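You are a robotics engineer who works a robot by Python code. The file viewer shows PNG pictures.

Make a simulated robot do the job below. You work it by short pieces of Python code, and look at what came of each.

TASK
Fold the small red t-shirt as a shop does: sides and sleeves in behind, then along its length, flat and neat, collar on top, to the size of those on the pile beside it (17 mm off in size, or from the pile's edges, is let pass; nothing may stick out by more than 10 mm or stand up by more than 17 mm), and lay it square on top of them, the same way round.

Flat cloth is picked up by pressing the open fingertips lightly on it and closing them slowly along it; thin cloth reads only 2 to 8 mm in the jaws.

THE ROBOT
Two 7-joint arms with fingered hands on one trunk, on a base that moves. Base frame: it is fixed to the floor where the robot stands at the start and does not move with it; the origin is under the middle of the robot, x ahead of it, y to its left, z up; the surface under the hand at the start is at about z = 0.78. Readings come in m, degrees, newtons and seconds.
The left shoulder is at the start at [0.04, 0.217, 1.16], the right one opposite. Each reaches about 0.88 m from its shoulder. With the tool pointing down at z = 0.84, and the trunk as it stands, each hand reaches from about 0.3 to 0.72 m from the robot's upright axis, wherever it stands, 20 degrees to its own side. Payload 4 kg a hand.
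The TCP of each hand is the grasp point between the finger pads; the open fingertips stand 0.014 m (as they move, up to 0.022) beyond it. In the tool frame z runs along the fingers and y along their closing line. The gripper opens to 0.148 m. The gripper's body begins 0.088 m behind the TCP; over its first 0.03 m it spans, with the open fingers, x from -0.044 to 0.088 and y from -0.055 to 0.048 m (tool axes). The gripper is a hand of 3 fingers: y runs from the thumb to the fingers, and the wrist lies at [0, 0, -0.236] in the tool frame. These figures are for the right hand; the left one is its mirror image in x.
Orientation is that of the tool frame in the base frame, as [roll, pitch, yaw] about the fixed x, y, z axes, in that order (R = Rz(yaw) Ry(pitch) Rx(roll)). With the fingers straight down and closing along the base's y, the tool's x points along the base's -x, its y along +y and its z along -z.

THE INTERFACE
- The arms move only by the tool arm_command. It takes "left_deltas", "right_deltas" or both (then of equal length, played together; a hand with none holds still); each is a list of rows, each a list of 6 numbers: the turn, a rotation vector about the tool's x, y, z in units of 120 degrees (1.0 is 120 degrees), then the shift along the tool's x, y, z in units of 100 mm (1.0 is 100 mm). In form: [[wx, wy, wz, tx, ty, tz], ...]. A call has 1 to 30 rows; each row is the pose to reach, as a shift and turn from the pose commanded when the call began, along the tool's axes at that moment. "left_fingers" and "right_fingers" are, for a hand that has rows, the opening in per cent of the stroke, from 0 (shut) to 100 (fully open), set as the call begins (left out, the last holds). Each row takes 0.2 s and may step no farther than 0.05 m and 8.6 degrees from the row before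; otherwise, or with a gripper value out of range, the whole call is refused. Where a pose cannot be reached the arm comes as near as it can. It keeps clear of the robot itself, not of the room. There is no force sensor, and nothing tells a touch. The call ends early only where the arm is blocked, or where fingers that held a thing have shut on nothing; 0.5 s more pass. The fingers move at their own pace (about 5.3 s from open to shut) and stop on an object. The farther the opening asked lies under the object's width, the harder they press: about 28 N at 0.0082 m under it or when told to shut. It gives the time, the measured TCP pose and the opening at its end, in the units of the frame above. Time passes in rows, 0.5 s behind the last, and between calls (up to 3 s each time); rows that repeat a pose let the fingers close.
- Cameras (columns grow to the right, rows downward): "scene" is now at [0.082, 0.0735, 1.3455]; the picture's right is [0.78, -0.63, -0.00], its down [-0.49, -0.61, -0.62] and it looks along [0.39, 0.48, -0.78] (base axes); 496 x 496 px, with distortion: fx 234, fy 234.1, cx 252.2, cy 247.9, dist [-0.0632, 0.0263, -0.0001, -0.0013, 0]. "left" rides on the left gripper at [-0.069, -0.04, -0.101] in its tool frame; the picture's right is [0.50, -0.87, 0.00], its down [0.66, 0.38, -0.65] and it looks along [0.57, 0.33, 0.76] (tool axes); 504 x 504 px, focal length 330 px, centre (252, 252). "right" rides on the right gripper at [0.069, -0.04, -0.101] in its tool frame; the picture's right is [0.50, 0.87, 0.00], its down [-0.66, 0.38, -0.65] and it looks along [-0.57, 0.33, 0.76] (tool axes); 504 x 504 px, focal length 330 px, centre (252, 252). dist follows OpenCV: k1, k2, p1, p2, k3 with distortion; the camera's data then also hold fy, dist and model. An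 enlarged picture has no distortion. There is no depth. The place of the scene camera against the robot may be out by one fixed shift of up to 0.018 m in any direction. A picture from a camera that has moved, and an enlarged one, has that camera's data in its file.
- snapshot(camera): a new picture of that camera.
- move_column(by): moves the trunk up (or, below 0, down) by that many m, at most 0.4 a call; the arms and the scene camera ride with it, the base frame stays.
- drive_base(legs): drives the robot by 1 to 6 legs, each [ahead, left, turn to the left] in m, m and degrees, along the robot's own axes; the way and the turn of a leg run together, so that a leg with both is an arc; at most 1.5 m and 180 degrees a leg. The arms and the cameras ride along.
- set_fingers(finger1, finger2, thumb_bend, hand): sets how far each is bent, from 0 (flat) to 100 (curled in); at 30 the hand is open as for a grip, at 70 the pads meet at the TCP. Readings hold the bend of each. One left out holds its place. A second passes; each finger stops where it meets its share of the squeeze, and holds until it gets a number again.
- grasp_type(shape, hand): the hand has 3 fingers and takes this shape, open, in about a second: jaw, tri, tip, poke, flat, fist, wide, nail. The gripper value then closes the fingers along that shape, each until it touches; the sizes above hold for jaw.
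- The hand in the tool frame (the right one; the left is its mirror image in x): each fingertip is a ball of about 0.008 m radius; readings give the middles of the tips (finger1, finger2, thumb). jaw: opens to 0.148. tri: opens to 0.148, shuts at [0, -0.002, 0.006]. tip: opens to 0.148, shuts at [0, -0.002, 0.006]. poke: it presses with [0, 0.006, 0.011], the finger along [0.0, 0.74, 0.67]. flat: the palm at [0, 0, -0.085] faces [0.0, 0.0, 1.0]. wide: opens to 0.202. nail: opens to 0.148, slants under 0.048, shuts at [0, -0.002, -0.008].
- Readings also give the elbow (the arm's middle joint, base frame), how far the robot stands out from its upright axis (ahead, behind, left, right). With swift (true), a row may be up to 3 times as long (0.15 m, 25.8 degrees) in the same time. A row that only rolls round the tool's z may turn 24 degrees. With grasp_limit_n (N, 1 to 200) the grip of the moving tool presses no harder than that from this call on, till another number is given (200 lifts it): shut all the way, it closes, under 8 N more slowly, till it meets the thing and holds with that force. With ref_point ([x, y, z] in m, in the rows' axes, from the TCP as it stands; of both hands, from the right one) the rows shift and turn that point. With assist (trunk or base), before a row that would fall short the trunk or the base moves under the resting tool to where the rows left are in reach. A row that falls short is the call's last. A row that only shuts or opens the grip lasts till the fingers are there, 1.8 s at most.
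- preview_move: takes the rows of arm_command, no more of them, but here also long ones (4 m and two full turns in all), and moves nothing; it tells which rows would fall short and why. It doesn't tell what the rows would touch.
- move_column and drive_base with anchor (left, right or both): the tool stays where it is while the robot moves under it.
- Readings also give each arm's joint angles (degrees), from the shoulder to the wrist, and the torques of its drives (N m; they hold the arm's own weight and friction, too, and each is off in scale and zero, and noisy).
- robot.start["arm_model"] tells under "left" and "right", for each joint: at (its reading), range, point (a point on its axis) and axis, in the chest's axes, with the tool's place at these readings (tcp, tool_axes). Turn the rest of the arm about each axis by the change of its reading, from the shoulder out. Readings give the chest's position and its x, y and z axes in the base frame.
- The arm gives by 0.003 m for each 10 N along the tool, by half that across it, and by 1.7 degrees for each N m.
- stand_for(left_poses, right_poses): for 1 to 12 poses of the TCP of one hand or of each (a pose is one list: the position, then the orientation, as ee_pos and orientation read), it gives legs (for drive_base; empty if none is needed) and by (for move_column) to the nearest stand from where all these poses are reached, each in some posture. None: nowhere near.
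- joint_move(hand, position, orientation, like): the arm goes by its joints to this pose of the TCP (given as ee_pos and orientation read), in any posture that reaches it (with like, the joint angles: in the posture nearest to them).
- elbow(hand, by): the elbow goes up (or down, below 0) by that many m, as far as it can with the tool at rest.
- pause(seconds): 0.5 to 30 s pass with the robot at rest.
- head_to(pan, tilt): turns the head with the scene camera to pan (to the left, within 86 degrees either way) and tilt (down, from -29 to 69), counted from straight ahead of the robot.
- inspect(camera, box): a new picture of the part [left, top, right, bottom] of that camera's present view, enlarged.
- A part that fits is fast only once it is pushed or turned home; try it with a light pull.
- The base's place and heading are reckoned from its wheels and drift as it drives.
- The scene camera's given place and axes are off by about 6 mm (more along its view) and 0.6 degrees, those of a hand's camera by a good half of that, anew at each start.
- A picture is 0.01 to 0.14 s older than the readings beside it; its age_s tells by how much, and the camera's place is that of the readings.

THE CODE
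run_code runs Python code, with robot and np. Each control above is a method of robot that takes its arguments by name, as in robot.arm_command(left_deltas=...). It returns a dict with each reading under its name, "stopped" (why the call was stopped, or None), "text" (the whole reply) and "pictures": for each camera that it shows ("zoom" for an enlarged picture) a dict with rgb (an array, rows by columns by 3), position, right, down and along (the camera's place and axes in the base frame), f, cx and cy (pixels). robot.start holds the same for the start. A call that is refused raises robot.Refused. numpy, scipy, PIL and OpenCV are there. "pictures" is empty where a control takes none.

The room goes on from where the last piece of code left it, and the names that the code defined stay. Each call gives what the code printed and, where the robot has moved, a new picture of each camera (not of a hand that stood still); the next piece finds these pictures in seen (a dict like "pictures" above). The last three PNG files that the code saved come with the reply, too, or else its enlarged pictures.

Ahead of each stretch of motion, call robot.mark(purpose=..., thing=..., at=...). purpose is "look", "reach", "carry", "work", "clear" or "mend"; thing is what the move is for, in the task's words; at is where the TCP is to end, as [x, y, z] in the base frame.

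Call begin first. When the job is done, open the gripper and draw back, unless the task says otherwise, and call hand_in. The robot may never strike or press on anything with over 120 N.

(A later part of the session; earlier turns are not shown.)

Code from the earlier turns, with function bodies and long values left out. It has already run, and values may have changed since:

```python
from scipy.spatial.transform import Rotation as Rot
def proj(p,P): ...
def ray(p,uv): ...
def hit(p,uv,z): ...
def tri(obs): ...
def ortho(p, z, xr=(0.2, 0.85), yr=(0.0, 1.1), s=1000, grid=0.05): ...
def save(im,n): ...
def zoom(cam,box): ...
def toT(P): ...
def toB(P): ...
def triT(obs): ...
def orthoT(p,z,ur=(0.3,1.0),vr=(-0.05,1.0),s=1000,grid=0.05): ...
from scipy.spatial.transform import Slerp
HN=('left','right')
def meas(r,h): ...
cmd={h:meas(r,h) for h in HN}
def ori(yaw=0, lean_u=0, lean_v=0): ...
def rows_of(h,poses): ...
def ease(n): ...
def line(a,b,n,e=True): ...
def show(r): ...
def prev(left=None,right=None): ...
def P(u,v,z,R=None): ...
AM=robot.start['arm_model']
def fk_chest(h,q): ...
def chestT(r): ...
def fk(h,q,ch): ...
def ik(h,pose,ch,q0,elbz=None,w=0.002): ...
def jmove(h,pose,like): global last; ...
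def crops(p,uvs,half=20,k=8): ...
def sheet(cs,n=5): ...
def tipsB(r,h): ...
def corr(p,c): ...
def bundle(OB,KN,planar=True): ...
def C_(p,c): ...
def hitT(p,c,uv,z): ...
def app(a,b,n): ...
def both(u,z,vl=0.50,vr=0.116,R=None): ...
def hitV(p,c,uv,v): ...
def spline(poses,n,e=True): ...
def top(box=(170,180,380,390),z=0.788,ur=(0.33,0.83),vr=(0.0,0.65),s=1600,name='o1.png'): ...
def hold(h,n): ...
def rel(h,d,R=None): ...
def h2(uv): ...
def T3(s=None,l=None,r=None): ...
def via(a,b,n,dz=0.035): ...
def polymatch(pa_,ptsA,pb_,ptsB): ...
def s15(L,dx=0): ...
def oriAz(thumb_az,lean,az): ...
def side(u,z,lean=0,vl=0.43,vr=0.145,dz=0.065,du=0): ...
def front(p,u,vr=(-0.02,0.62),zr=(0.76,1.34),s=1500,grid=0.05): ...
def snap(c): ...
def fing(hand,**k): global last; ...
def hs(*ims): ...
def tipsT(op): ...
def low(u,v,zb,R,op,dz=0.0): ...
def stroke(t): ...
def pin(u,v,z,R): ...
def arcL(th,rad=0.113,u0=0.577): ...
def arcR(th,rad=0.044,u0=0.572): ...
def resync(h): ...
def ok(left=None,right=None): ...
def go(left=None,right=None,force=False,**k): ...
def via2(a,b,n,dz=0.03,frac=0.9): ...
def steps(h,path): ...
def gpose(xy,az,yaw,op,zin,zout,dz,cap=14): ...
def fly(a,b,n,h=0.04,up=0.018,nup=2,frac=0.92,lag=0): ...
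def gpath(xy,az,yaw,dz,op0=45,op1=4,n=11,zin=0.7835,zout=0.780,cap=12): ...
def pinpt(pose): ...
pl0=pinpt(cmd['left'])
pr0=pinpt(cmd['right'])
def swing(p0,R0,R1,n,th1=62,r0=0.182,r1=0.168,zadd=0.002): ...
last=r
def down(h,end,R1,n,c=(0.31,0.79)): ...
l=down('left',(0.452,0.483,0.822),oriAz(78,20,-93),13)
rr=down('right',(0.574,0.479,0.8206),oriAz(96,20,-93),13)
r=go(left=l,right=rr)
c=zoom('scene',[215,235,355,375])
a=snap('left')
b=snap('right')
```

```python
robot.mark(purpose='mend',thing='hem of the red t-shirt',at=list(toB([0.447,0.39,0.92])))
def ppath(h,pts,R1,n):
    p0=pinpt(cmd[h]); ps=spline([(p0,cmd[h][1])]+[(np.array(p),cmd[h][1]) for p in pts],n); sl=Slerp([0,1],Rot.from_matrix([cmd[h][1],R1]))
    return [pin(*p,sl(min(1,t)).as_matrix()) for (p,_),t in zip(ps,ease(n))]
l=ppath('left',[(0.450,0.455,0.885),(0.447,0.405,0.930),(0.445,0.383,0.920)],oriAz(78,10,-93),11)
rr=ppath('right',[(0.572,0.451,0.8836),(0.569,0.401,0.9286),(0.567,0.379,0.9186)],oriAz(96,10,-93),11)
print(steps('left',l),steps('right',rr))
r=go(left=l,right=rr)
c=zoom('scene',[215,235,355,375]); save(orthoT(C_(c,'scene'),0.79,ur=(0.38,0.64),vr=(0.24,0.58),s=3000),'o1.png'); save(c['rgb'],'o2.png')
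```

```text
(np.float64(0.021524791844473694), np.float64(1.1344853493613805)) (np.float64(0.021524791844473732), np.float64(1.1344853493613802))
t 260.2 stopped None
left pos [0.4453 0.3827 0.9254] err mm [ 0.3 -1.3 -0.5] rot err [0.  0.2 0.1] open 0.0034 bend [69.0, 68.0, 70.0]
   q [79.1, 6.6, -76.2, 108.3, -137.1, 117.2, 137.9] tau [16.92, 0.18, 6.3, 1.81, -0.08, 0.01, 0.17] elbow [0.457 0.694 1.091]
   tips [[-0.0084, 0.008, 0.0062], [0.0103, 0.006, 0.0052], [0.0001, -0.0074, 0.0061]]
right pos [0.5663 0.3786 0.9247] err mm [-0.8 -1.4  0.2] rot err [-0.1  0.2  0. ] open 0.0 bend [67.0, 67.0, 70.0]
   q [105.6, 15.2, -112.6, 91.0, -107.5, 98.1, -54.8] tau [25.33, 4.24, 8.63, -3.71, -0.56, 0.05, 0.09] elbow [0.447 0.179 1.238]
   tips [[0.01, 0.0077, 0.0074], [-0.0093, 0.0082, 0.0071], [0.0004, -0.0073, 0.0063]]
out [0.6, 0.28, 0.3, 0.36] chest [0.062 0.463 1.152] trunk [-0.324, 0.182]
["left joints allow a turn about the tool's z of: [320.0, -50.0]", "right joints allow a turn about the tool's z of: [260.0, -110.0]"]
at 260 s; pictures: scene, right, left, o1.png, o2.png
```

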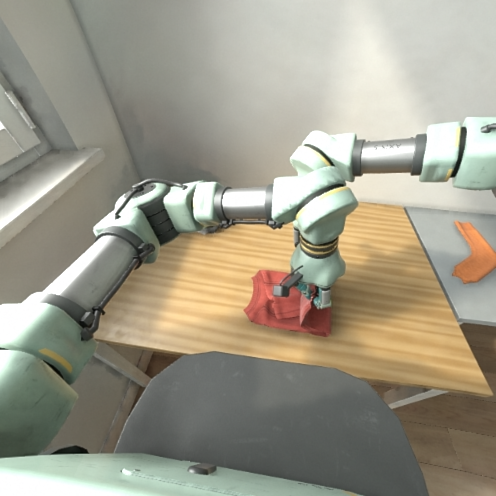

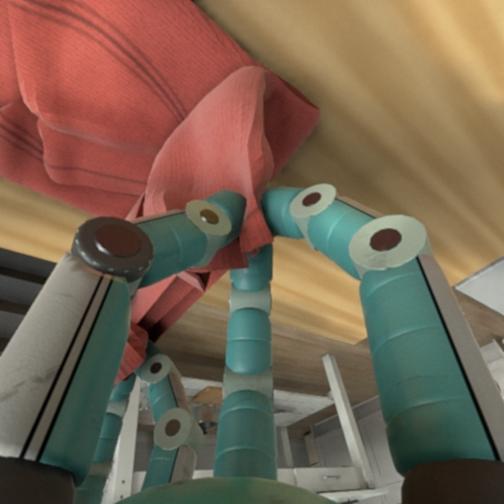

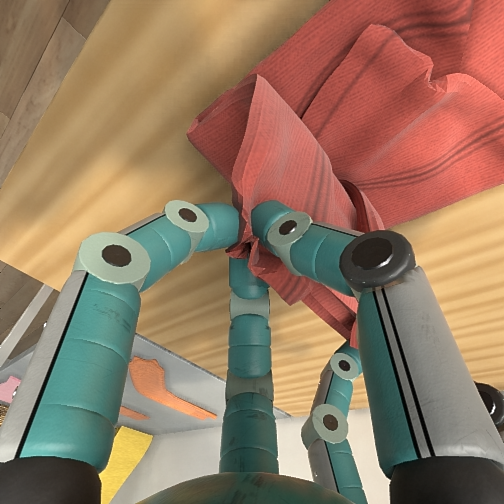

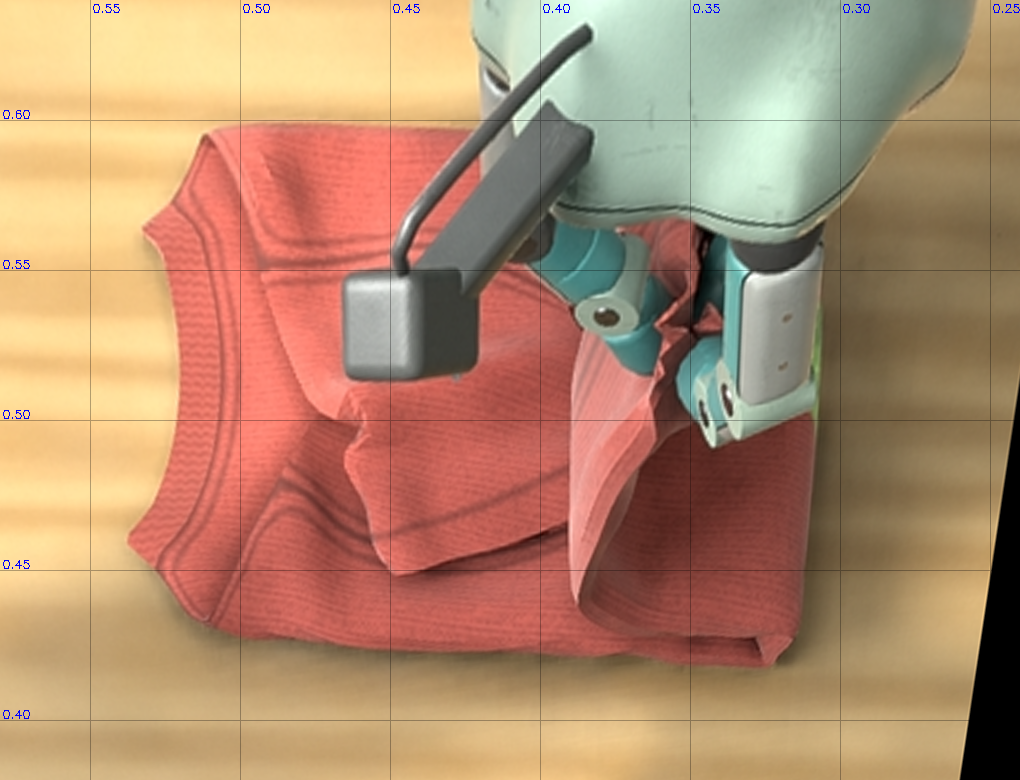

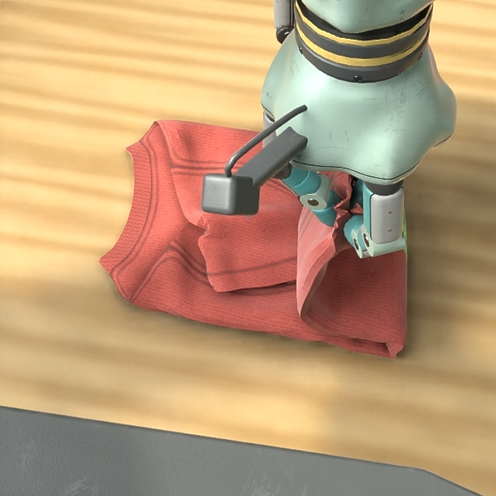

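```python
robot.mark(purpose='work',thing='hem of the red t-shirt, folded along its length',at=list(toB([0.451,0.485,0.818])))
La=pin(0.443,0.360,0.933,oriAz(78,10,-93)); Ra=pin(0.565,0.356,0.9316,oriAz(96,10,-93))
Le=pin(0.4505,0.484,0.813,oriAz(78,24,-93)); Re=pin(0.5745,0.480,0.8116,oriAz(96,24,-93))
l=line(cmd['left'],La,4)+line(La,Le,13); rr=line(cmd['right'],Ra,4)+line(Ra,Re,13)
r=go(left=l,right=rr)
c=zoom('scene',[215,235,355,375]); save(orthoT(C_(c,'scene'),0.795,ur=(0.38,0.64),vr=(0.24,0.58),s=3000),'o1.png'); save(c['rgb'],'o2.png')
```

```text
t 265.1 stopped None
left pos [0.4506 0.4852 0.8189] err mm [-0.  -1.3  0.4] rot err [ 0.1 -0.1  0. ] open 0.0034 bend [69.0, 68.0, 70.0]
   q [57.1, 30.8, -70.8, 118.8, -138.7, 96.3, 129.1] tau [14.44, 1.75, 5.67, 3.04, 0.05, -0.14, 0.13] elbow [0.376 0.843 0.984]
   tips [[-0.0084, 0.008, 0.0062], [0.0103, 0.006, 0.0052], [0.0001, -0.0074, 0.0061]]
right pos [0.5737 0.4811 0.8174] err mm [-0.9 -1.4  0.3] rot err [ 0.1 -0.   0.1] open 0.0 bend [67.0, 67.0, 70.0]
   q [92.1, -12.7, -122.0, 59.2, -111.1, 104.1, -59.6] tau [26.15, 4.8, 6.54, -3.45, -0.64, 0.04, 0.13] elbow [0.448 0.353 1.15 ]
   tips [[0.01, 0.0077, 0.0074], [-0.0093, 0.0082, 0.0071], [0.0, -0.0064, 0.0071]]
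out [0.61, 0.28, 0.45, 0.28] chest [0.062 0.464 1.153] trunk [-0.324, 0.182]
["left joints allow a turn about the tool's z of: [350.0, -70.0]", "right joints allow a turn about the tool's z of: [250.0, -110.0]"]
at 265 s; pictures: scene, right, left, o1.png, o2.png
```

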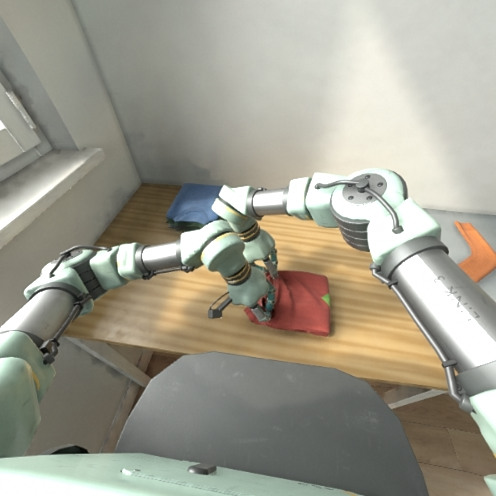

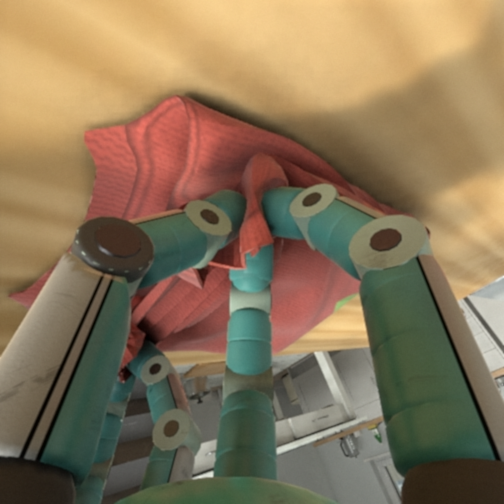

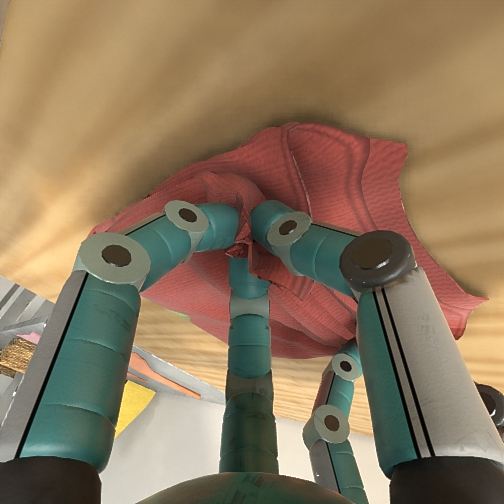

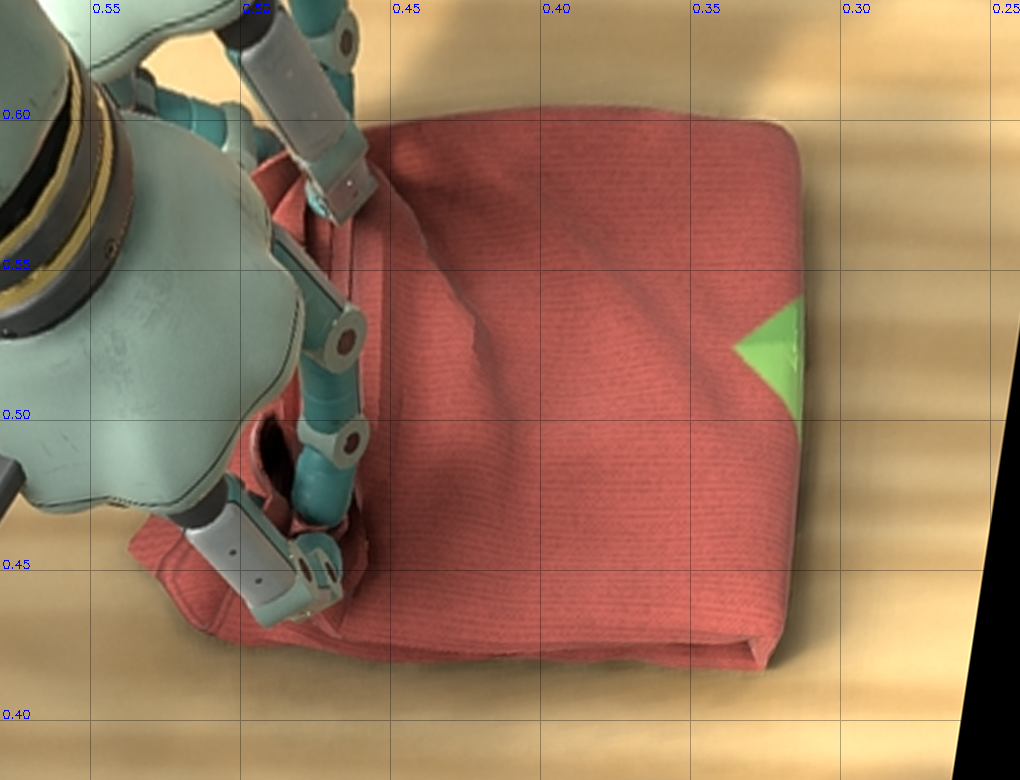

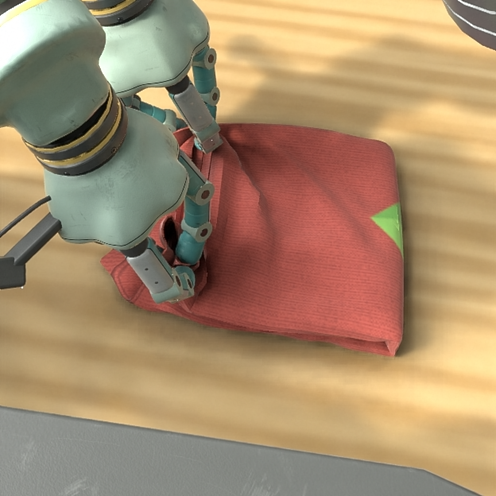

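```python
L1=pin(0.449,0.491,0.813,oriAz(78,24,-93)); R1=pin(0.577,0.489,0.8116,oriAz(96,24,-93))
r=go(left=line(cmd['left'],L1,3),right=line(cmd['right'],R1,3),quiet=True)
robot.mark(purpose='clear',thing='hem of the red t-shirt',at=list(toB([0.45,0.545,0.84])))
L2=pin(0.449,0.499,0.8145,oriAz(78,18,-93)); R2=pin(0.577,0.497,0.8131,oriAz(96,18,-93))
L3=pin(0.450,0.540,0.816,oriAz(78,-4,-93)); R3=pin(0.578,0.538,0.8146,oriAz(96,-4,-93))
L4=pin(0.450,0.552,0.845,oriAz(66,0,-93)); R4=pin(0.578,0.550,0.8436,oriAz(108,0,-93))
l=line(L1,L2,5,False)+line(L2,L3,6,False)+line(L3,L4,3,False); rr=line(R1,R2,5,False)+line(R2,R3,6,False)+line(R3,R4,3,False)
r=go(left=l,right=rr,lf=22,rf=22)
c=zoom('scene',[215,235,355,375]); save(orthoT(C_(c,'scene'),0.795,ur=(0.38,0.64),vr=(0.24,0.58),s=3000),'o1.png'); save(c['rgb'],'o2.png')
a=snap('left'); b=snap('right')
save(hs(orthoT(a,0.792,ur=(0.38,0.64),vr=(0.34,0.58),s=2800,grid=0.02),orthoT(b,0.792,ur=(0.38,0.64),vr=(0.34,0.58),s=2800,grid=0.02)),'o3.png')
```

```text
["left joints allow a turn about the tool's z of: [350.0, -70.0]", "right joints allow a turn about the tool's z of: [250.0, -110.0]"]
t 271.3 stopped None
left pos [0.4496 0.551  0.8512] err mm [-0.4 -1.   0.2] rot err [-0.   0.2  0. ] open 0.0336 bend [61.0, 61.0, 61.0]
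   q [76.6, 28.4, -86.2, 120.7, -139.6, 114.9, 119.3] tau [16.98, 1.57, 6.27, 2.03, -0.15, 0.12, 0.13] elbow [0.422 0.828 1.078]
   tips [[-0.0211, 0.0118, 0.0062], [0.021, 0.0121, 0.0062], [0.0002, -0.0239, 0.0059]]
right pos [0.5764 0.5476 0.8506] err mm [-1.6 -2.4  1. ] rot err [-0.2  0.2 -0.1] open 0.0326 bend [61.0, 61.0, 61.0]
   q [92.4, -3.9, -107.5, 69.3, -107.5, 88.7, -62.2] tau [26.78, 3.47, 8.1, -3.01, -0.18, 0.13, 0.11] elbow [0.46  0.301 1.16 ]
   tips [[0.0214, 0.0126, 0.0061], [-0.0211, 0.0122, 0.0056], [-0.0005, -0.0236, 0.0055]]
out [0.6, 0.28, 0.43, 0.28] chest [0.062 0.464 1.153] trunk [-0.324, 0.182]
["left joints allow a turn about the tool's z of: [310.0, -70.0]", "right joints allow a turn about the tool's z of: [260.0, -110.0]"]
at 271 s; pictures: scene, right, left, o1.png, o2.png, o3.png
```

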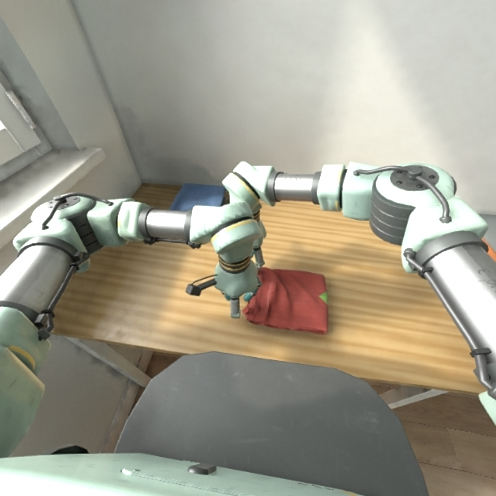

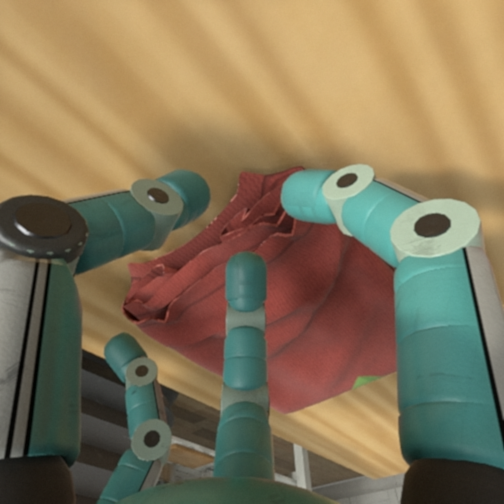

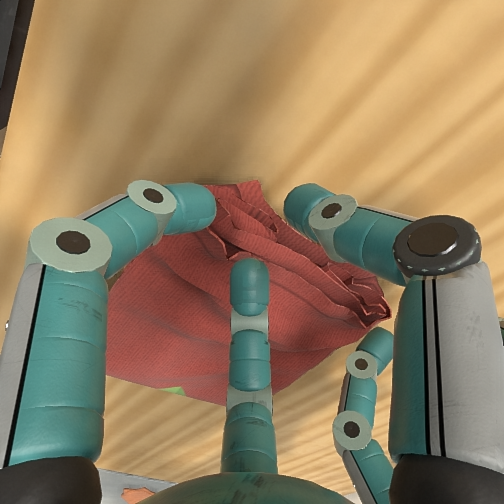

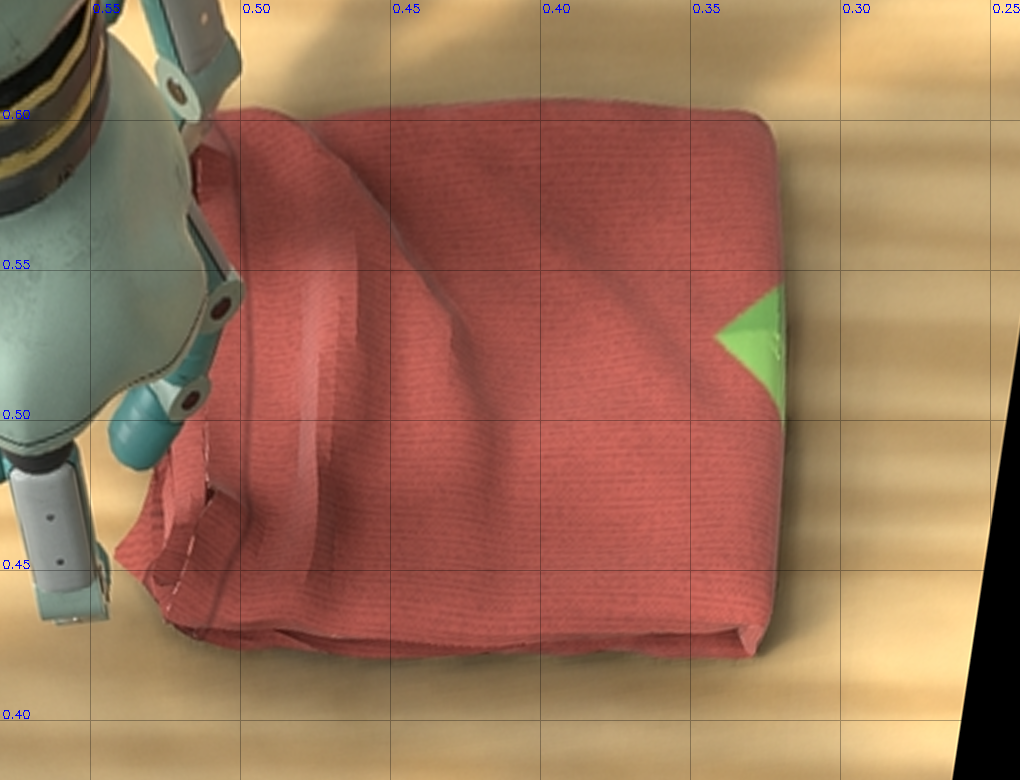

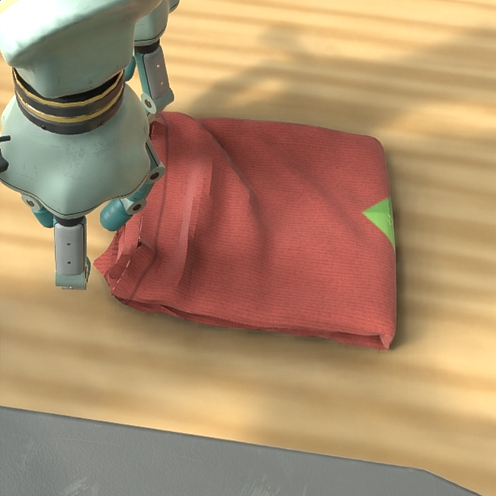

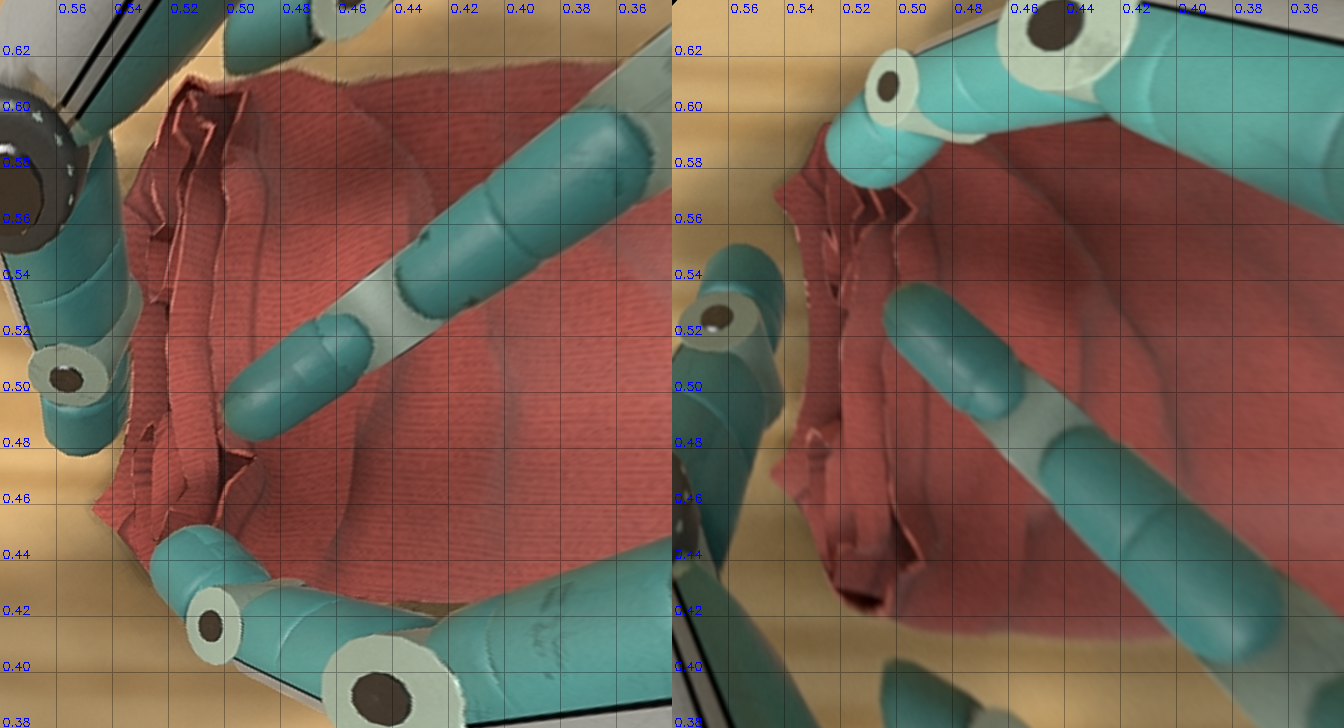

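```python
save(hs(zoom('left',[180,150,410,380])['rgb'],zoom('right',[105,150,335,380])['rgb']),'o1.png')
save(zoom('scene',[235,255,335,355])['rgb'],'o2.png')
```

```text
at 271 s; pictures: o1.png, o2.png
```

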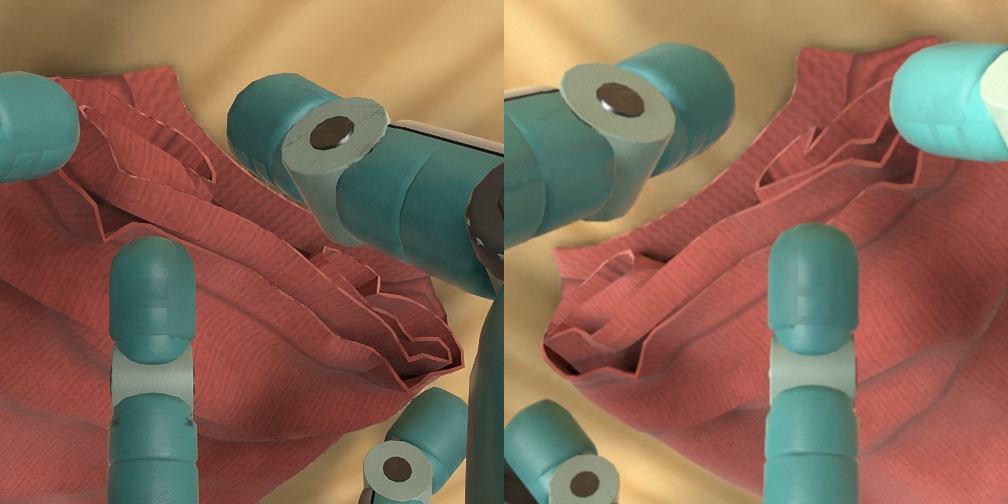

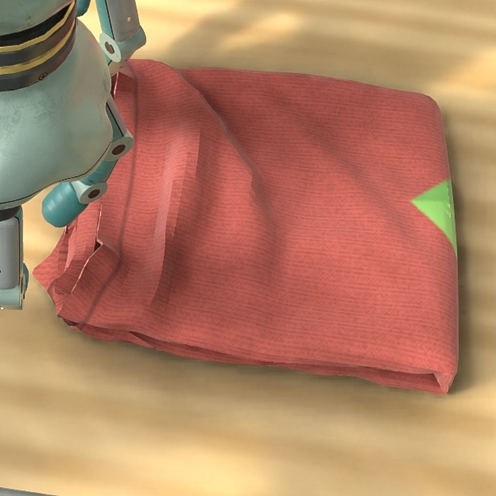

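```python
zl=C_(zoom('left',[180,150,410,380]),'left'); zr=C_(zoom('right',[105,150,335,380]),'right'); zs=C_(zoom('scene',[235,255,335,355]),'scene')
print('tent',triT([(zl,(104,241)),(zs,(101,245))]),triT([(zl,(104,241)),(zr,(136,378))]))
print('near neck',triT([(zl,(173,66)),(zs,(33,273))]),triT([(zl,(173,66)),(zr,(50,248))]))
print('far neck',triT([(zl,(422,263)),(zr,(300,48))]))
print('far tent',triT([(zl,(409,390)),(zr,(412,184))]))
print('near flap tip',triT([(zl,(213,181)),(zr,(128,252))]))
print('far flap tip',triT([(zl,(326,248)),(zr,(253,188))]))
a=snap('left'); b=snap('right'); s=zoom('scene',[235,255,335,355]); s=C_(s,'scene')
print('green',triT([(a,(178,387)),(s,(412,201))]))
```

```text
tent (array([0.4662, 0.507 , 0.8148]), array([0.0008, 0.0008])) (array([0.4674, 0.5053, 0.8145]), array([0.0008, 0.0008]))
near neck (array([0.4623, 0.543 , 0.7804]), array([0.0007, 0.0007])) (array([0.4621, 0.5431, 0.7831]), array([0.0007, 0.0007]))
far neck (array([0.5679, 0.5382, 0.7851]), array([0.0027, 0.0027]))
far tent (array([0.5766, 0.5113, 0.8177]), array([0.0007, 0.0007]))
near flap tip (array([0.4882, 0.5284, 0.7943]), array([0.0014, 0.0014]))
far flap tip (array([0.5334, 0.5238, 0.7929]), array([0.002, 0.002]))
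green (array([0.5198, 0.3438, 0.8071]), array([0.0004, 0.0004]))
at 271 s; pictures: 390_zoom.png, 391_zoom.png, 394_zoom.png
```

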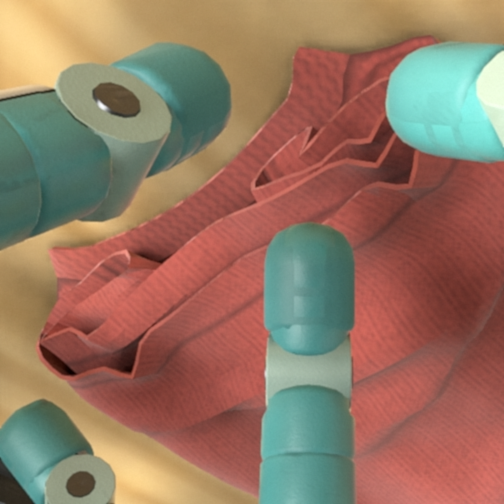

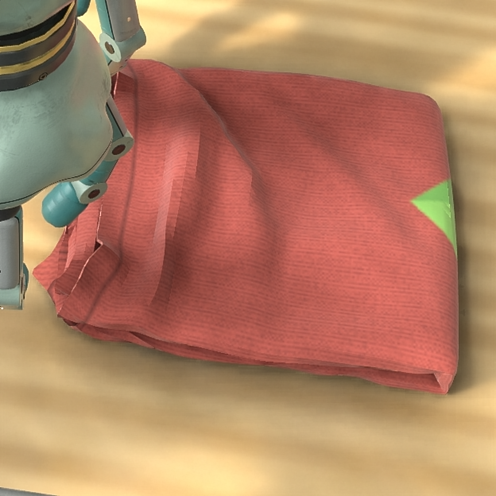

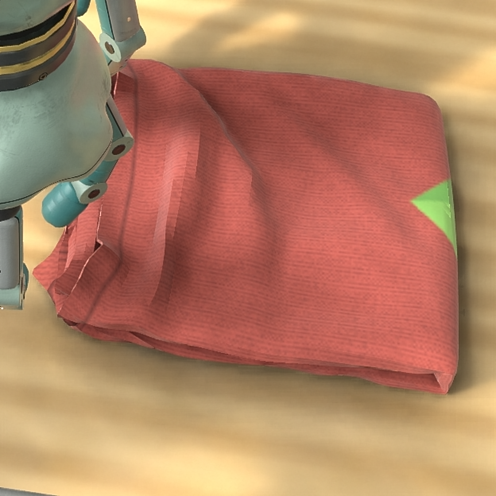

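```python
RRp=oriAz(100,24,90); Rp=low(0.513,0.366,0.788,RRp,0,-0.0012)
RLs=oriAz(88,11,88)
Ls=low(0.514,0.440,0.7965,RLs,55,-0.0003); Le=low(0.519,0.533,0.7945,RLs,72,-0.0003)
def blend(pts,Rs,n):
    ps=spline([(np.array(p),Rs[0]) for p in pts],n); sl=Slerp([0,1],Rot.from_matrix(Rs))
    return [(p,sl(min(1,t)).as_matrix()) for (p,_),t in zip(ps,ease(n))]
rr=blend([cmd['right'][0],(0.570,0.46,0.853),(0.525,0.38,0.838),Rp[0]],[cmd['right'][1],RRp],12)+[Rp]*3
l=hold('left',4)+blend([cmd['left'][0],(0.485,0.515,0.853),Ls[0]+[-0.003,0.004,0.022],Ls[0]],[cmd['left'][1],RLs],11)
print(steps('left',l),steps('right',rr),np.round([np.linalg.norm(a[0]-b[0]) for a,b in zip(l,rr)],3))
print(ok(l+line(Ls,Le,8),rr+[Rp]*8))
robot.mark(purpose='work',thing='folded red t-shirt, smoothed flat',at=list(toB(Le[0])))
r=go(left=l,right=rr,lf=55,rf=0,grasp_limit_n=200)
r=go(left=line(Ls,Le,9),right=[Rp]*9,lf=72)
c=zoom('scene',[215,235,355,375]); save(orthoT(C_(c,'scene'),0.8,ur=(0.38,0.64),vr=(0.24,0.58),s=3000),'o1.png'); save(c['rgb'],'o2.png')
```

```text
(np.float64(0.01697658954342313), np.float64(2.787023896672511)) (np.float64(0.025482362649652368), np.float64(2.6186683934834223)) [0.129 0.132 0.136 0.143 0.143 0.142 0.14  0.137 0.132 0.123 0.116 0.11
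 0.103 0.098 0.096]
True
t 275.6 stopped None
left pos [0.5148 0.461  0.8151] err mm [ 0.  -1.7  0.4] rot err [-0.2  0.1  0. ] open 0.0804 bend [48.0, 48.0, 48.0]
   q [78.8, 6.2, -93.8, 90.3, -142.5, 117.9, 133.1] tau [18.78, 0.53, 6.16, 1.19, -0.25, 0.07, 0.12] elbow [0.455 0.69  1.079]
   tips [[-0.042, 0.0237, 0.0062], [0.0416, 0.0242, 0.006], [0.0006, -0.0477, 0.0067]]
right pos [0.5105 0.3635 0.8037] err mm [-1.9 -3.7  1.3] rot err [ 0.1  0.1 -0. ] open 0.0 bend [71.0, 71.0, 70.0]
   q [77.9, 41.8, -98.0, 108.7, -111.8, 65.1, -52.6] tau [20.02, 4.68, 8.37, -1.02, -0.01, 0.05, 0.11] elbow [0.383 0.027 1.087]
   tips [[0.0049, 0.0033, 0.0057], [-0.0048, 0.0041, 0.006], [0.0003, -0.0045, 0.0054]]
out [0.54, 0.28, 0.29, 0.51] chest [0.062 0.462 1.152] trunk [-0.324, 0.182]
["left joints allow a turn about the tool's z of: [320.0, -50.0]", "right joints allow a turn about the tool's z of: [260.0, -120.0]"]
t 277.7 stopped None
left pos [0.5203 0.5606 0.8137] err mm [ 0.2 -1.3 -0.2] rot err [-0.2  0.1  0. ] open 0.1061 bend [41.0, 41.0, 41.0]
   q [79.2, 21.1, -94.5, 100.9, -142.3, 115.7, 130.2] tau [19.45, 1.17, 5.82, 1.64, -0.21, 0.12, 0.16] elbow [0.441 0.784 1.084]
   tips [[-0.0539, 0.0315, 0.0058], [0.0524, 0.0311, 0.0053], [-0.0004, -0.0614, 0.0055]]
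right pos [0.5105 0.3638 0.8037] err mm [-1.8 -3.4  1.3] rot err [ 0.1  0.1 -0. ] open 0.0 bend [71.0, 71.0, 70.0]
   q [77.9, 41.8, -98.0, 108.7, -111.8, 65.2, -52.6] tau [20.3, 4.61, 8.31, -0.93, -0.05, 0.0, 0.12] elbow [0.383 0.026 1.087]
   tips [[0.0049, 0.0033, 0.0057], [-0.0048, 0.0041, 0.006], [0.0003, -0.0045, 0.0054]]
out [0.54, 0.28, 0.38, 0.51] chest [0.062 0.463 1.152] trunk [-0.324, 0.182]
["left joints allow a turn about the tool's z of: [320.0, -60.0]", "right joints allow a turn about the tool's z of: [260.0, -120.0]"]
at 278 s; pictures: scene, right, left, o1.png, o2.png
```

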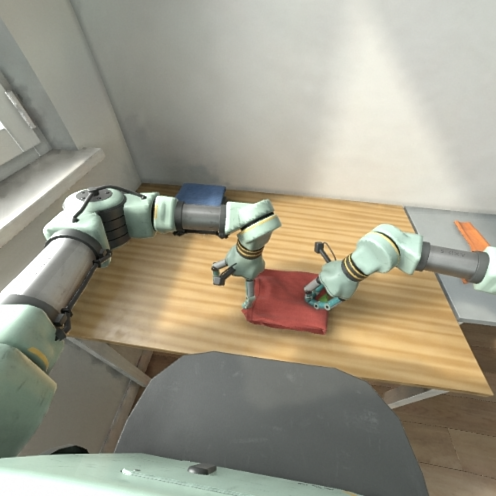

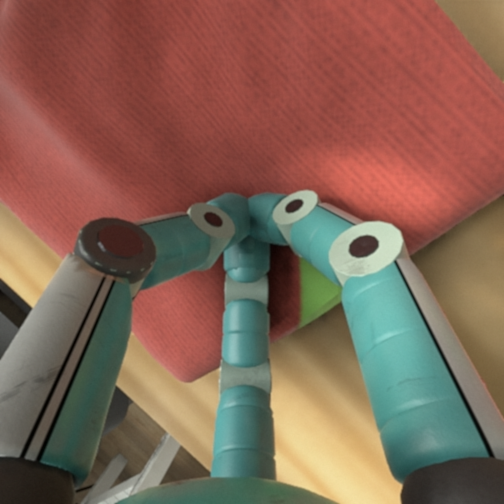

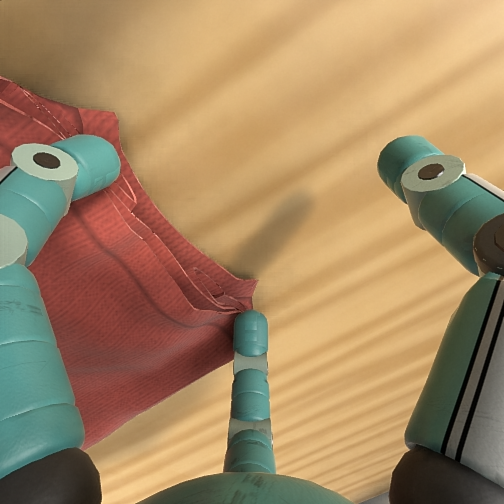

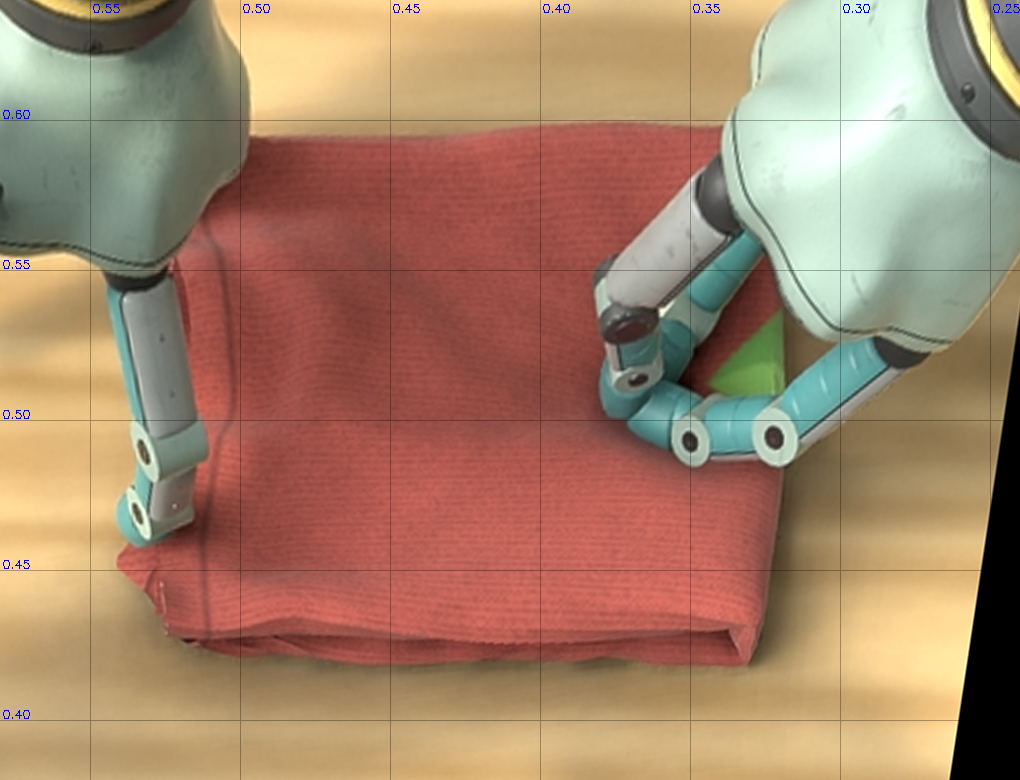

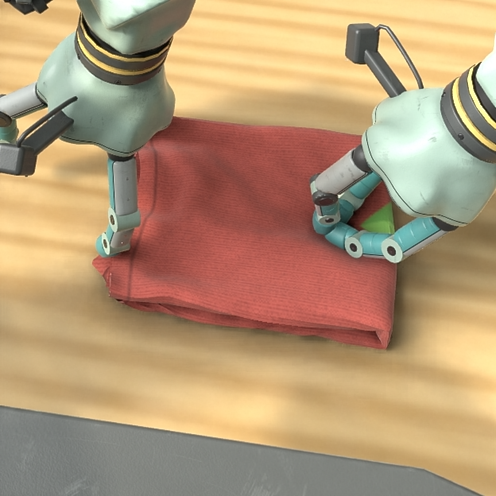

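```python
s=snap('scene'); save(np.array(__import__('PIL.Image').Image.fromarray(s['rgb']).resize((992,992))),'o1.png')
for h in HN: print(h,[j['range'] for j in robot.start['arm_model'][h]['joints']] if 'joints' in robot.start['arm_model'][h] else robot.start['arm_model'][h].keys())
```

```text
left dict_keys(['at', 'range', 'point', 'axis', 'slides', 'tcp', 'tool_axes'])
right dict_keys(['at', 'range', 'point', 'axis', 'slides', 'tcp', 'tool_axes'])
at 278 s; pictures: o1.png
```

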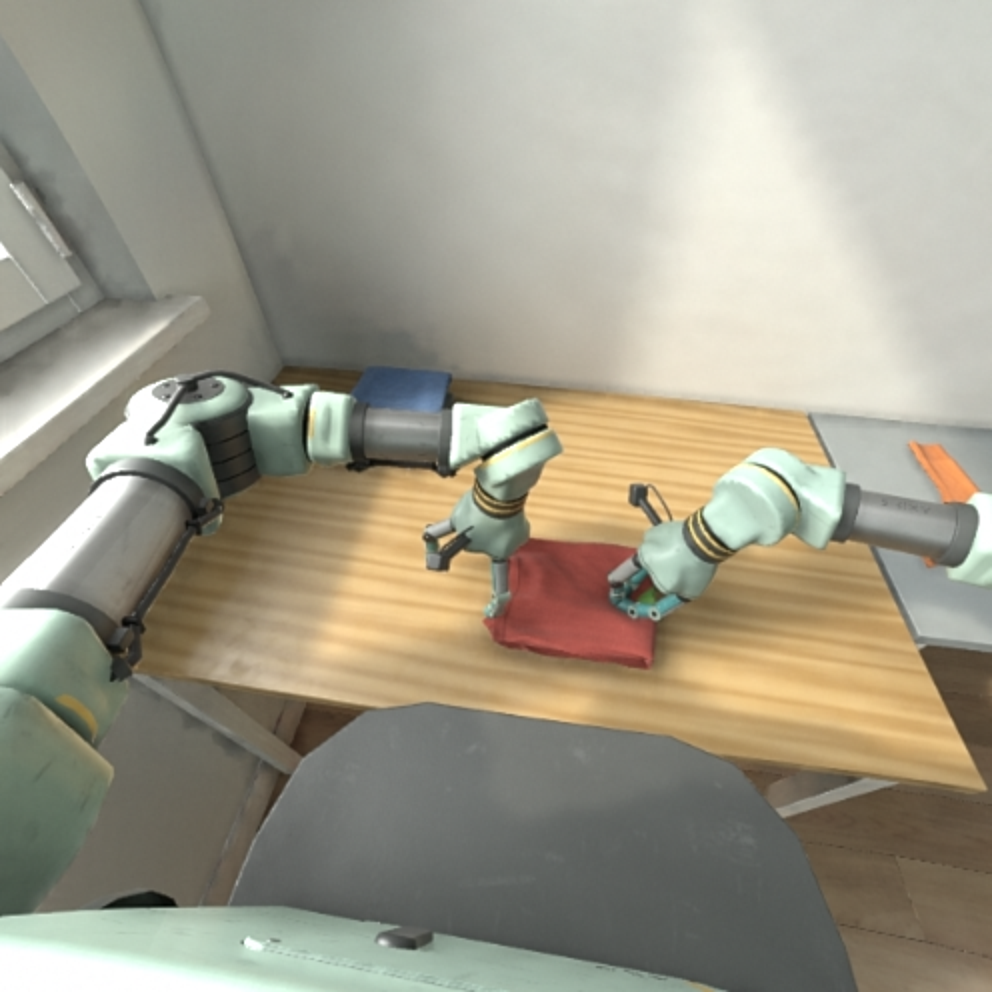

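```python
def H(px,z): return toT(hit(s,(px[0]/2,px[1]/2),z)).round(3)
print('leg foot',H((298,770),0.0),H((290,775),0.0),'wall/floor',H((205,905),0),H((300,705),0), 'corner',H((283,367),0.78),'sill',H((203,298),1.0),H((0,470),1.0))
print('table near edge',H((130,673),0.78),H((985,792),0.78))
print(AM['left']['range'],AM['right']['range'])
ch0=chestT(last); print(ch0)
def layR(h,lean,splay=8):
    yaw={'left':-49.5,'right':52.5}[h]
    sp={'left':-splay,'right':splay}[h]
    R=oriAz(yaw,lean,1.5)
    n=oriAz(1.5,lean,1.5)@np.array([0,-1,0])  # sheet normal at the grip
    return Rot.from_rotvec(n*np.radians(sp)*(1)).as_matrix()@R
print(layR('left',70)[:,2],layR('right',70)[:,2])
for bv in (0.62,0.68,0.72):
  ch=(np.array([0.075,bv,1.152]),ch0[1])
  for (u,z,lean) in((0.915,1.04,72),(0.91,1.01,70),(0.84,0.94,60),(0.762,0.868,45)):
    o=[]
    for h,v in(('left',0.826),('right',0.706)):
        q0=np.array([70,10,-70,60,-100,30,0.]) 
        q,e,el=ik(h,pin(u,v,z,layR(h,lean)),ch,q0); o.append((h,q.round(0).tolist(),round(e,4),el.round(2).tolist()))
    print(bv,u,z,lean,*o)
```

```text
leg foot [0.361 1.033 0.   ] [0.346 1.048 0.   ] wall/floor [0.079 1.122 0.   ] [0.516 1.096 0.   ] corner [0.993 1.085 0.78 ] sill [0.858 1.084 1.   ] [0.448 1.067 1.   ]
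table near edge [0.324 0.965 0.78 ] [ 0.341 -0.027  0.78 ]
[[-66.0, 170.0], [-23.0, 147.0], [-147.0, 147.0], [2.0, 144.0], [-164.0, 164.0], [-164.0, 164.0], [-172.0, 172.0]] [[-66.0, 170.0], [-23.0, 147.0], [-147.0, 147.0], [2.0, 144.0], [-164.0, 164.0], [-164.0, 164.0], [-172.0, 172.0]]
(array([0.06175991, 0.46266512, 1.1516    ]), array([[ 9.99995439e-01, -2.51441601e-03,  4.63956804e-03],
       [ 2.51441601e-03,  9.99995439e-01, -3.52715805e-04],
       [-4.70000000e-03,  4.00000000e-04,  1.00000000e+00]]))
[ 0.93387185 -0.11476651 -0.33869163] [ 0.92658559  0.16348431 -0.33869163]
0.62 0.915 1.04 72 ('left', [86.0, 29.0, -90.0, 64.0, -161.0, 36.0, 7.0], np.float64(0.0003), [0.44, 0.99, 1.13]) ('right', [88.0, -11.0, -98.0, 31.0, -160.0, 39.0, 14.0], np.float64(0.0), [0.46, 0.5, 1.14])
0.62 0.91 1.01 70 ('left', [84.0, 29.0, -90.0, 64.0, -161.0, 36.0, 7.0], np.float64(0.0006), [0.44, 0.99, 1.12]) ('right', [86.0, -11.0, -99.0, 31.0, -160.0, 39.0, 14.0], np.float64(0.0), [0.46, 0.5, 1.12])
0.62 0.84 0.94 60 ('left', [86.0, 36.0, -101.0, 81.0, -161.0, 44.0, 15.0], np.float64(0.0007), [0.42, 1.03, 1.13]) ('right', [88.0, -3.0, -107.0, 58.0, -161.0, 55.0, 23.0], np.float64(0.0), [0.47, 0.45, 1.13])
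0.62 0.762 0.868 45 ('left', [78.0, 41.0, -92.0, 91.0, -154.0, 58.0, 0.0], np.float64(0.0), [0.4, 1.05, 1.09]) ('right', [85.0, 1.0, -106.0, 70.0, -154.0, 65.0, 18.0], np.float64(0.0), [0.47, 0.43, 1.11])
0.68 0.915 1.04 72 ('left', [97.0, 21.0, -112.0, 62.0, -161.0, 35.0, 29.0], np.float64(0.0033), [0.46, 1.0, 1.18]) ('right', [93.0, -0.0, -108.0, 47.0, -161.0, 41.0, 25.0], np.float64(0.0), [0.48, 0.49, 1.16])
0.68 0.91 1.01 70 ('left', [94.0, 21.0, -112.0, 62.0, -161.0, 35.0, 29.0], np.float64(0.0036), [0.46, 1.0, 1.17]) ('right', [91.0, -0.0, -109.0, 48.0, -161.0, 41.0, 26.0], np.float64(0.0), [0.48, 0.49, 1.15])
0.68 0.84 0.94 60 ('left', [96.0, 26.0, -119.0, 80.0, -161.0, 43.0, 33.0], np.float64(0.0029), [0.45, 1.03, 1.18]) ('right', [92.0, 5.0, -114.0, 68.0, -161.0, 53.0, 30.0], np.float64(0.0), [0.48, 0.45, 1.15])
0.68 0.762 0.868 45 ('left', [79.0, 34.0, -94.0, 91.0, -158.0, 63.0, 6.0], np.float64(0.0), [0.42, 1.07, 1.09]) ('right', [84.0, 10.0, -103.0, 79.0, -157.0, 66.0, 16.0], np.float64(0.0), [0.47, 0.43, 1.11])
0.72 0.915 1.04 72 ('left', [102.0, 13.0, -127.0, 61.0, -161.0, 34.0, 45.0], np.float64(0.0028), [0.47, 0.99, 1.21]) ('right', [96.0, 5.0, -116.0, 54.0, -161.0, 39.0, 33.0], np.float64(0.0), [0.48, 0.5, 1.18])
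0.72 0.91 1.01 70 ('left', [100.0, 13.0, -127.0, 61.0, -161.0, 34.0, 45.0], np.float64(0.0032), [0.47, 0.99, 1.2]) ('right', [95.0, 5.0, -117.0, 54.0, -161.0, 38.0, 35.0], np.float64(0.0001), [0.48, 0.5, 1.17])
0.72 0.84 0.94 60 ('left', [101.0, 18.0, -129.0, 78.0, -161.0, 43.0, 46.0], np.float64(0.0025), [0.46, 1.02, 1.2]) ('right', [95.0, 10.0, -120.0, 73.0, -161.0, 49.0, 37.0], np.float64(0.0), [0.48, 0.47, 1.17])
0.72 0.762 0.868 45 ('left', [81.0, 28.0, -96.0, 90.0, -160.0, 66.0, 9.0], np.float64(0.0), [0.44, 1.08, 1.09]) ('right', [83.0, 16.0, -101.0, 83.0, -158.0, 66.0, 13.0], np.float64(0.0), [0.47, 0.43, 1.1])
at 278 s; pictures: none, as the robot has not moved
```

```python
def chest_at(u,v,deg): return (np.array([u,v,1.152]),Rot.from_euler('z',deg,degrees=True).as_matrix())
def layR(h,lean,splay=6,azh=0):
    yaw={'left':-49.5,'right':52.5}[h]; sp={'left':-splay,'right':splay}[h]+azh
    R=oriAz(yaw,lean,1.5); n=oriAz(1.5,lean,1.5)@np.array([0,-1,0])
    return Rot.from_rotvec(n*np.radians(sp)).as_matrix()@R
for bv,deg in ((0.56,6),(0.58,4),(0.58,7),(0.60,3),(0.60,6),(0.62,3)):
  ch=chest_at(0.072,bv,deg); print('---',bv,deg)
  for (u,z,lean) in((0.922,1.04,72),(0.84,0.94,52),(0.762,0.868,30)):
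    o=[]
    for h,v in(('left',0.826),('right',0.706)):
        q0=np.array([88,15,-100,55,-150,40,10.]) 
        q,e,el=ik(h,pin(u,v,z,layR(h,lean,4,4)),ch,q0); o.append((h[0],q.round(0).astype(int).tolist(),round(float(e),4),el.round(2).tolist()))
    print(u,z,lean,*o)
```

```text
--- 0.56 6
0.922 1.04 72 ('l', [89, 19, -98, 50, -156, 32, 10], 0.0, [0.43, 0.91, 1.15]) ('r', [87, -19, -99, 11, -151, 33, 8], 0.0046, [0.45, 0.53, 1.13])
0.84 0.94 52 ('l', [91, 26, -106, 68, -141, 46, 0], 0.0, [0.41, 0.95, 1.15]) ('r', [88, -6, -103, 46, -146, 57, 9], 0.0, [0.48, 0.45, 1.13])
0.762 0.868 30 ('l', [90, 28, -106, 70, -123, 61, -20], 0.0, [0.41, 0.95, 1.15]) ('r', [86, -5, -101, 49, -130, 69, -4], 0.0, [0.48, 0.45, 1.12])
--- 0.58 4
0.922 1.04 72 ('l', [90, 21, -100, 54, -161, 36, 14], 0.0, [0.44, 0.92, 1.15]) ('r', [87, -19, -98, 11, -150, 31, 6], 0.0027, [0.45, 0.53, 1.13])
0.84 0.94 52 ('l', [92, 28, -107, 71, -144, 49, 3], 0.0, [0.42, 0.96, 1.16]) ('r', [88, -6, -103, 47, -146, 57, 8], 0.0, [0.48, 0.46, 1.13])
0.762 0.868 30 ('l', [91, 29, -108, 73, -125, 62, -16], 0.0, [0.42, 0.97, 1.15]) ('r', [86, -5, -101, 50, -129, 68, -5], 0.0, [0.48, 0.45, 1.12])
--- 0.58 7
0.922 1.04 72 ('l', [89, 16, -98, 48, -157, 33, 11], 0.0, [0.43, 0.91, 1.15]) ('r', [89, -9, -102, 29, -159, 41, 17], 0.0, [0.48, 0.49, 1.14])
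0.84 0.94 52 ('l', [91, 23, -106, 67, -142, 47, 1], 0.0, [0.41, 0.95, 1.15]) ('r', [89, -1, -104, 53, -148, 59, 12], 0.0, [0.49, 0.45, 1.14])
0.762 0.868 30 ('l', [90, 24, -106, 69, -124, 62, -19], 0.0, [0.41, 0.96, 1.15]) ('r', [87, 0, -102, 56, -130, 69, -1], 0.0, [0.49, 0.44, 1.13])
--- 0.6 3
0.922 1.04 72 ('l', [96, 19, -116, 56, -161, 35, 31], 0.0001, [0.44, 0.93, 1.18]) ('r', [88, -14, -100, 21, -153, 35, 11], 0.0, [0.46, 0.52, 1.14])
0.84 0.94 52 ('l', [92, 27, -107, 72, -147, 51, 6], 0.0, [0.43, 0.97, 1.16]) ('r', [88, -4, -104, 51, -146, 56, 9], 0.0, [0.48, 0.45, 1.14])
0.762 0.868 30 ('l', [92, 28, -109, 75, -126, 63, -12], 0.0, [0.42, 0.98, 1.15]) ('r', [86, -3, -101, 54, -129, 68, -5], 0.0, [0.48, 0.45, 1.13])
--- 0.6 6
0.922 1.04 72 ('l', [89, 16, -99, 50, -160, 36, 13], 0.0, [0.44, 0.92, 1.15]) ('r', [89, -6, -102, 35, -161, 43, 18], 0.0, [0.48, 0.49, 1.14])
0.84 0.94 52 ('l', [91, 23, -107, 68, -144, 49, 3], 0.0, [0.42, 0.97, 1.15]) ('r', [89, 1, -105, 56, -149, 59, 12], 0.0, [0.49, 0.45, 1.14])
0.762 0.868 30 ('l', [91, 24, -107, 71, -125, 63, -15], 0.0, [0.42, 0.97, 1.15]) ('r', [87, 2, -103, 59, -130, 68, -1], 0.0, [0.49, 0.44, 1.13])
--- 0.62 3
0.922 1.04 72 ('l', [97, 17, -119, 56, -161, 36, 34], 0.0, [0.45, 0.93, 1.19]) ('r', [89, -8, -101, 32, -159, 39, 16], 0.0, [0.47, 0.5, 1.14])
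0.84 0.94 52 ('l', [92, 25, -107, 72, -148, 53, 7], 0.0, [0.43, 0.98, 1.16]) ('r', [89, 0, -104, 55, -147, 57, 11], 0.0, [0.48, 0.45, 1.14])
0.762 0.868 30 ('l', [92, 26, -109, 75, -127, 63, -10], 0.0, [0.43, 0.99, 1.16]) ('r', [87, 1, -102, 58, -129, 67, -3], 0.0, [0.48, 0.45, 1.13])
at 278 s; pictures: none, as the robot has not moved
```

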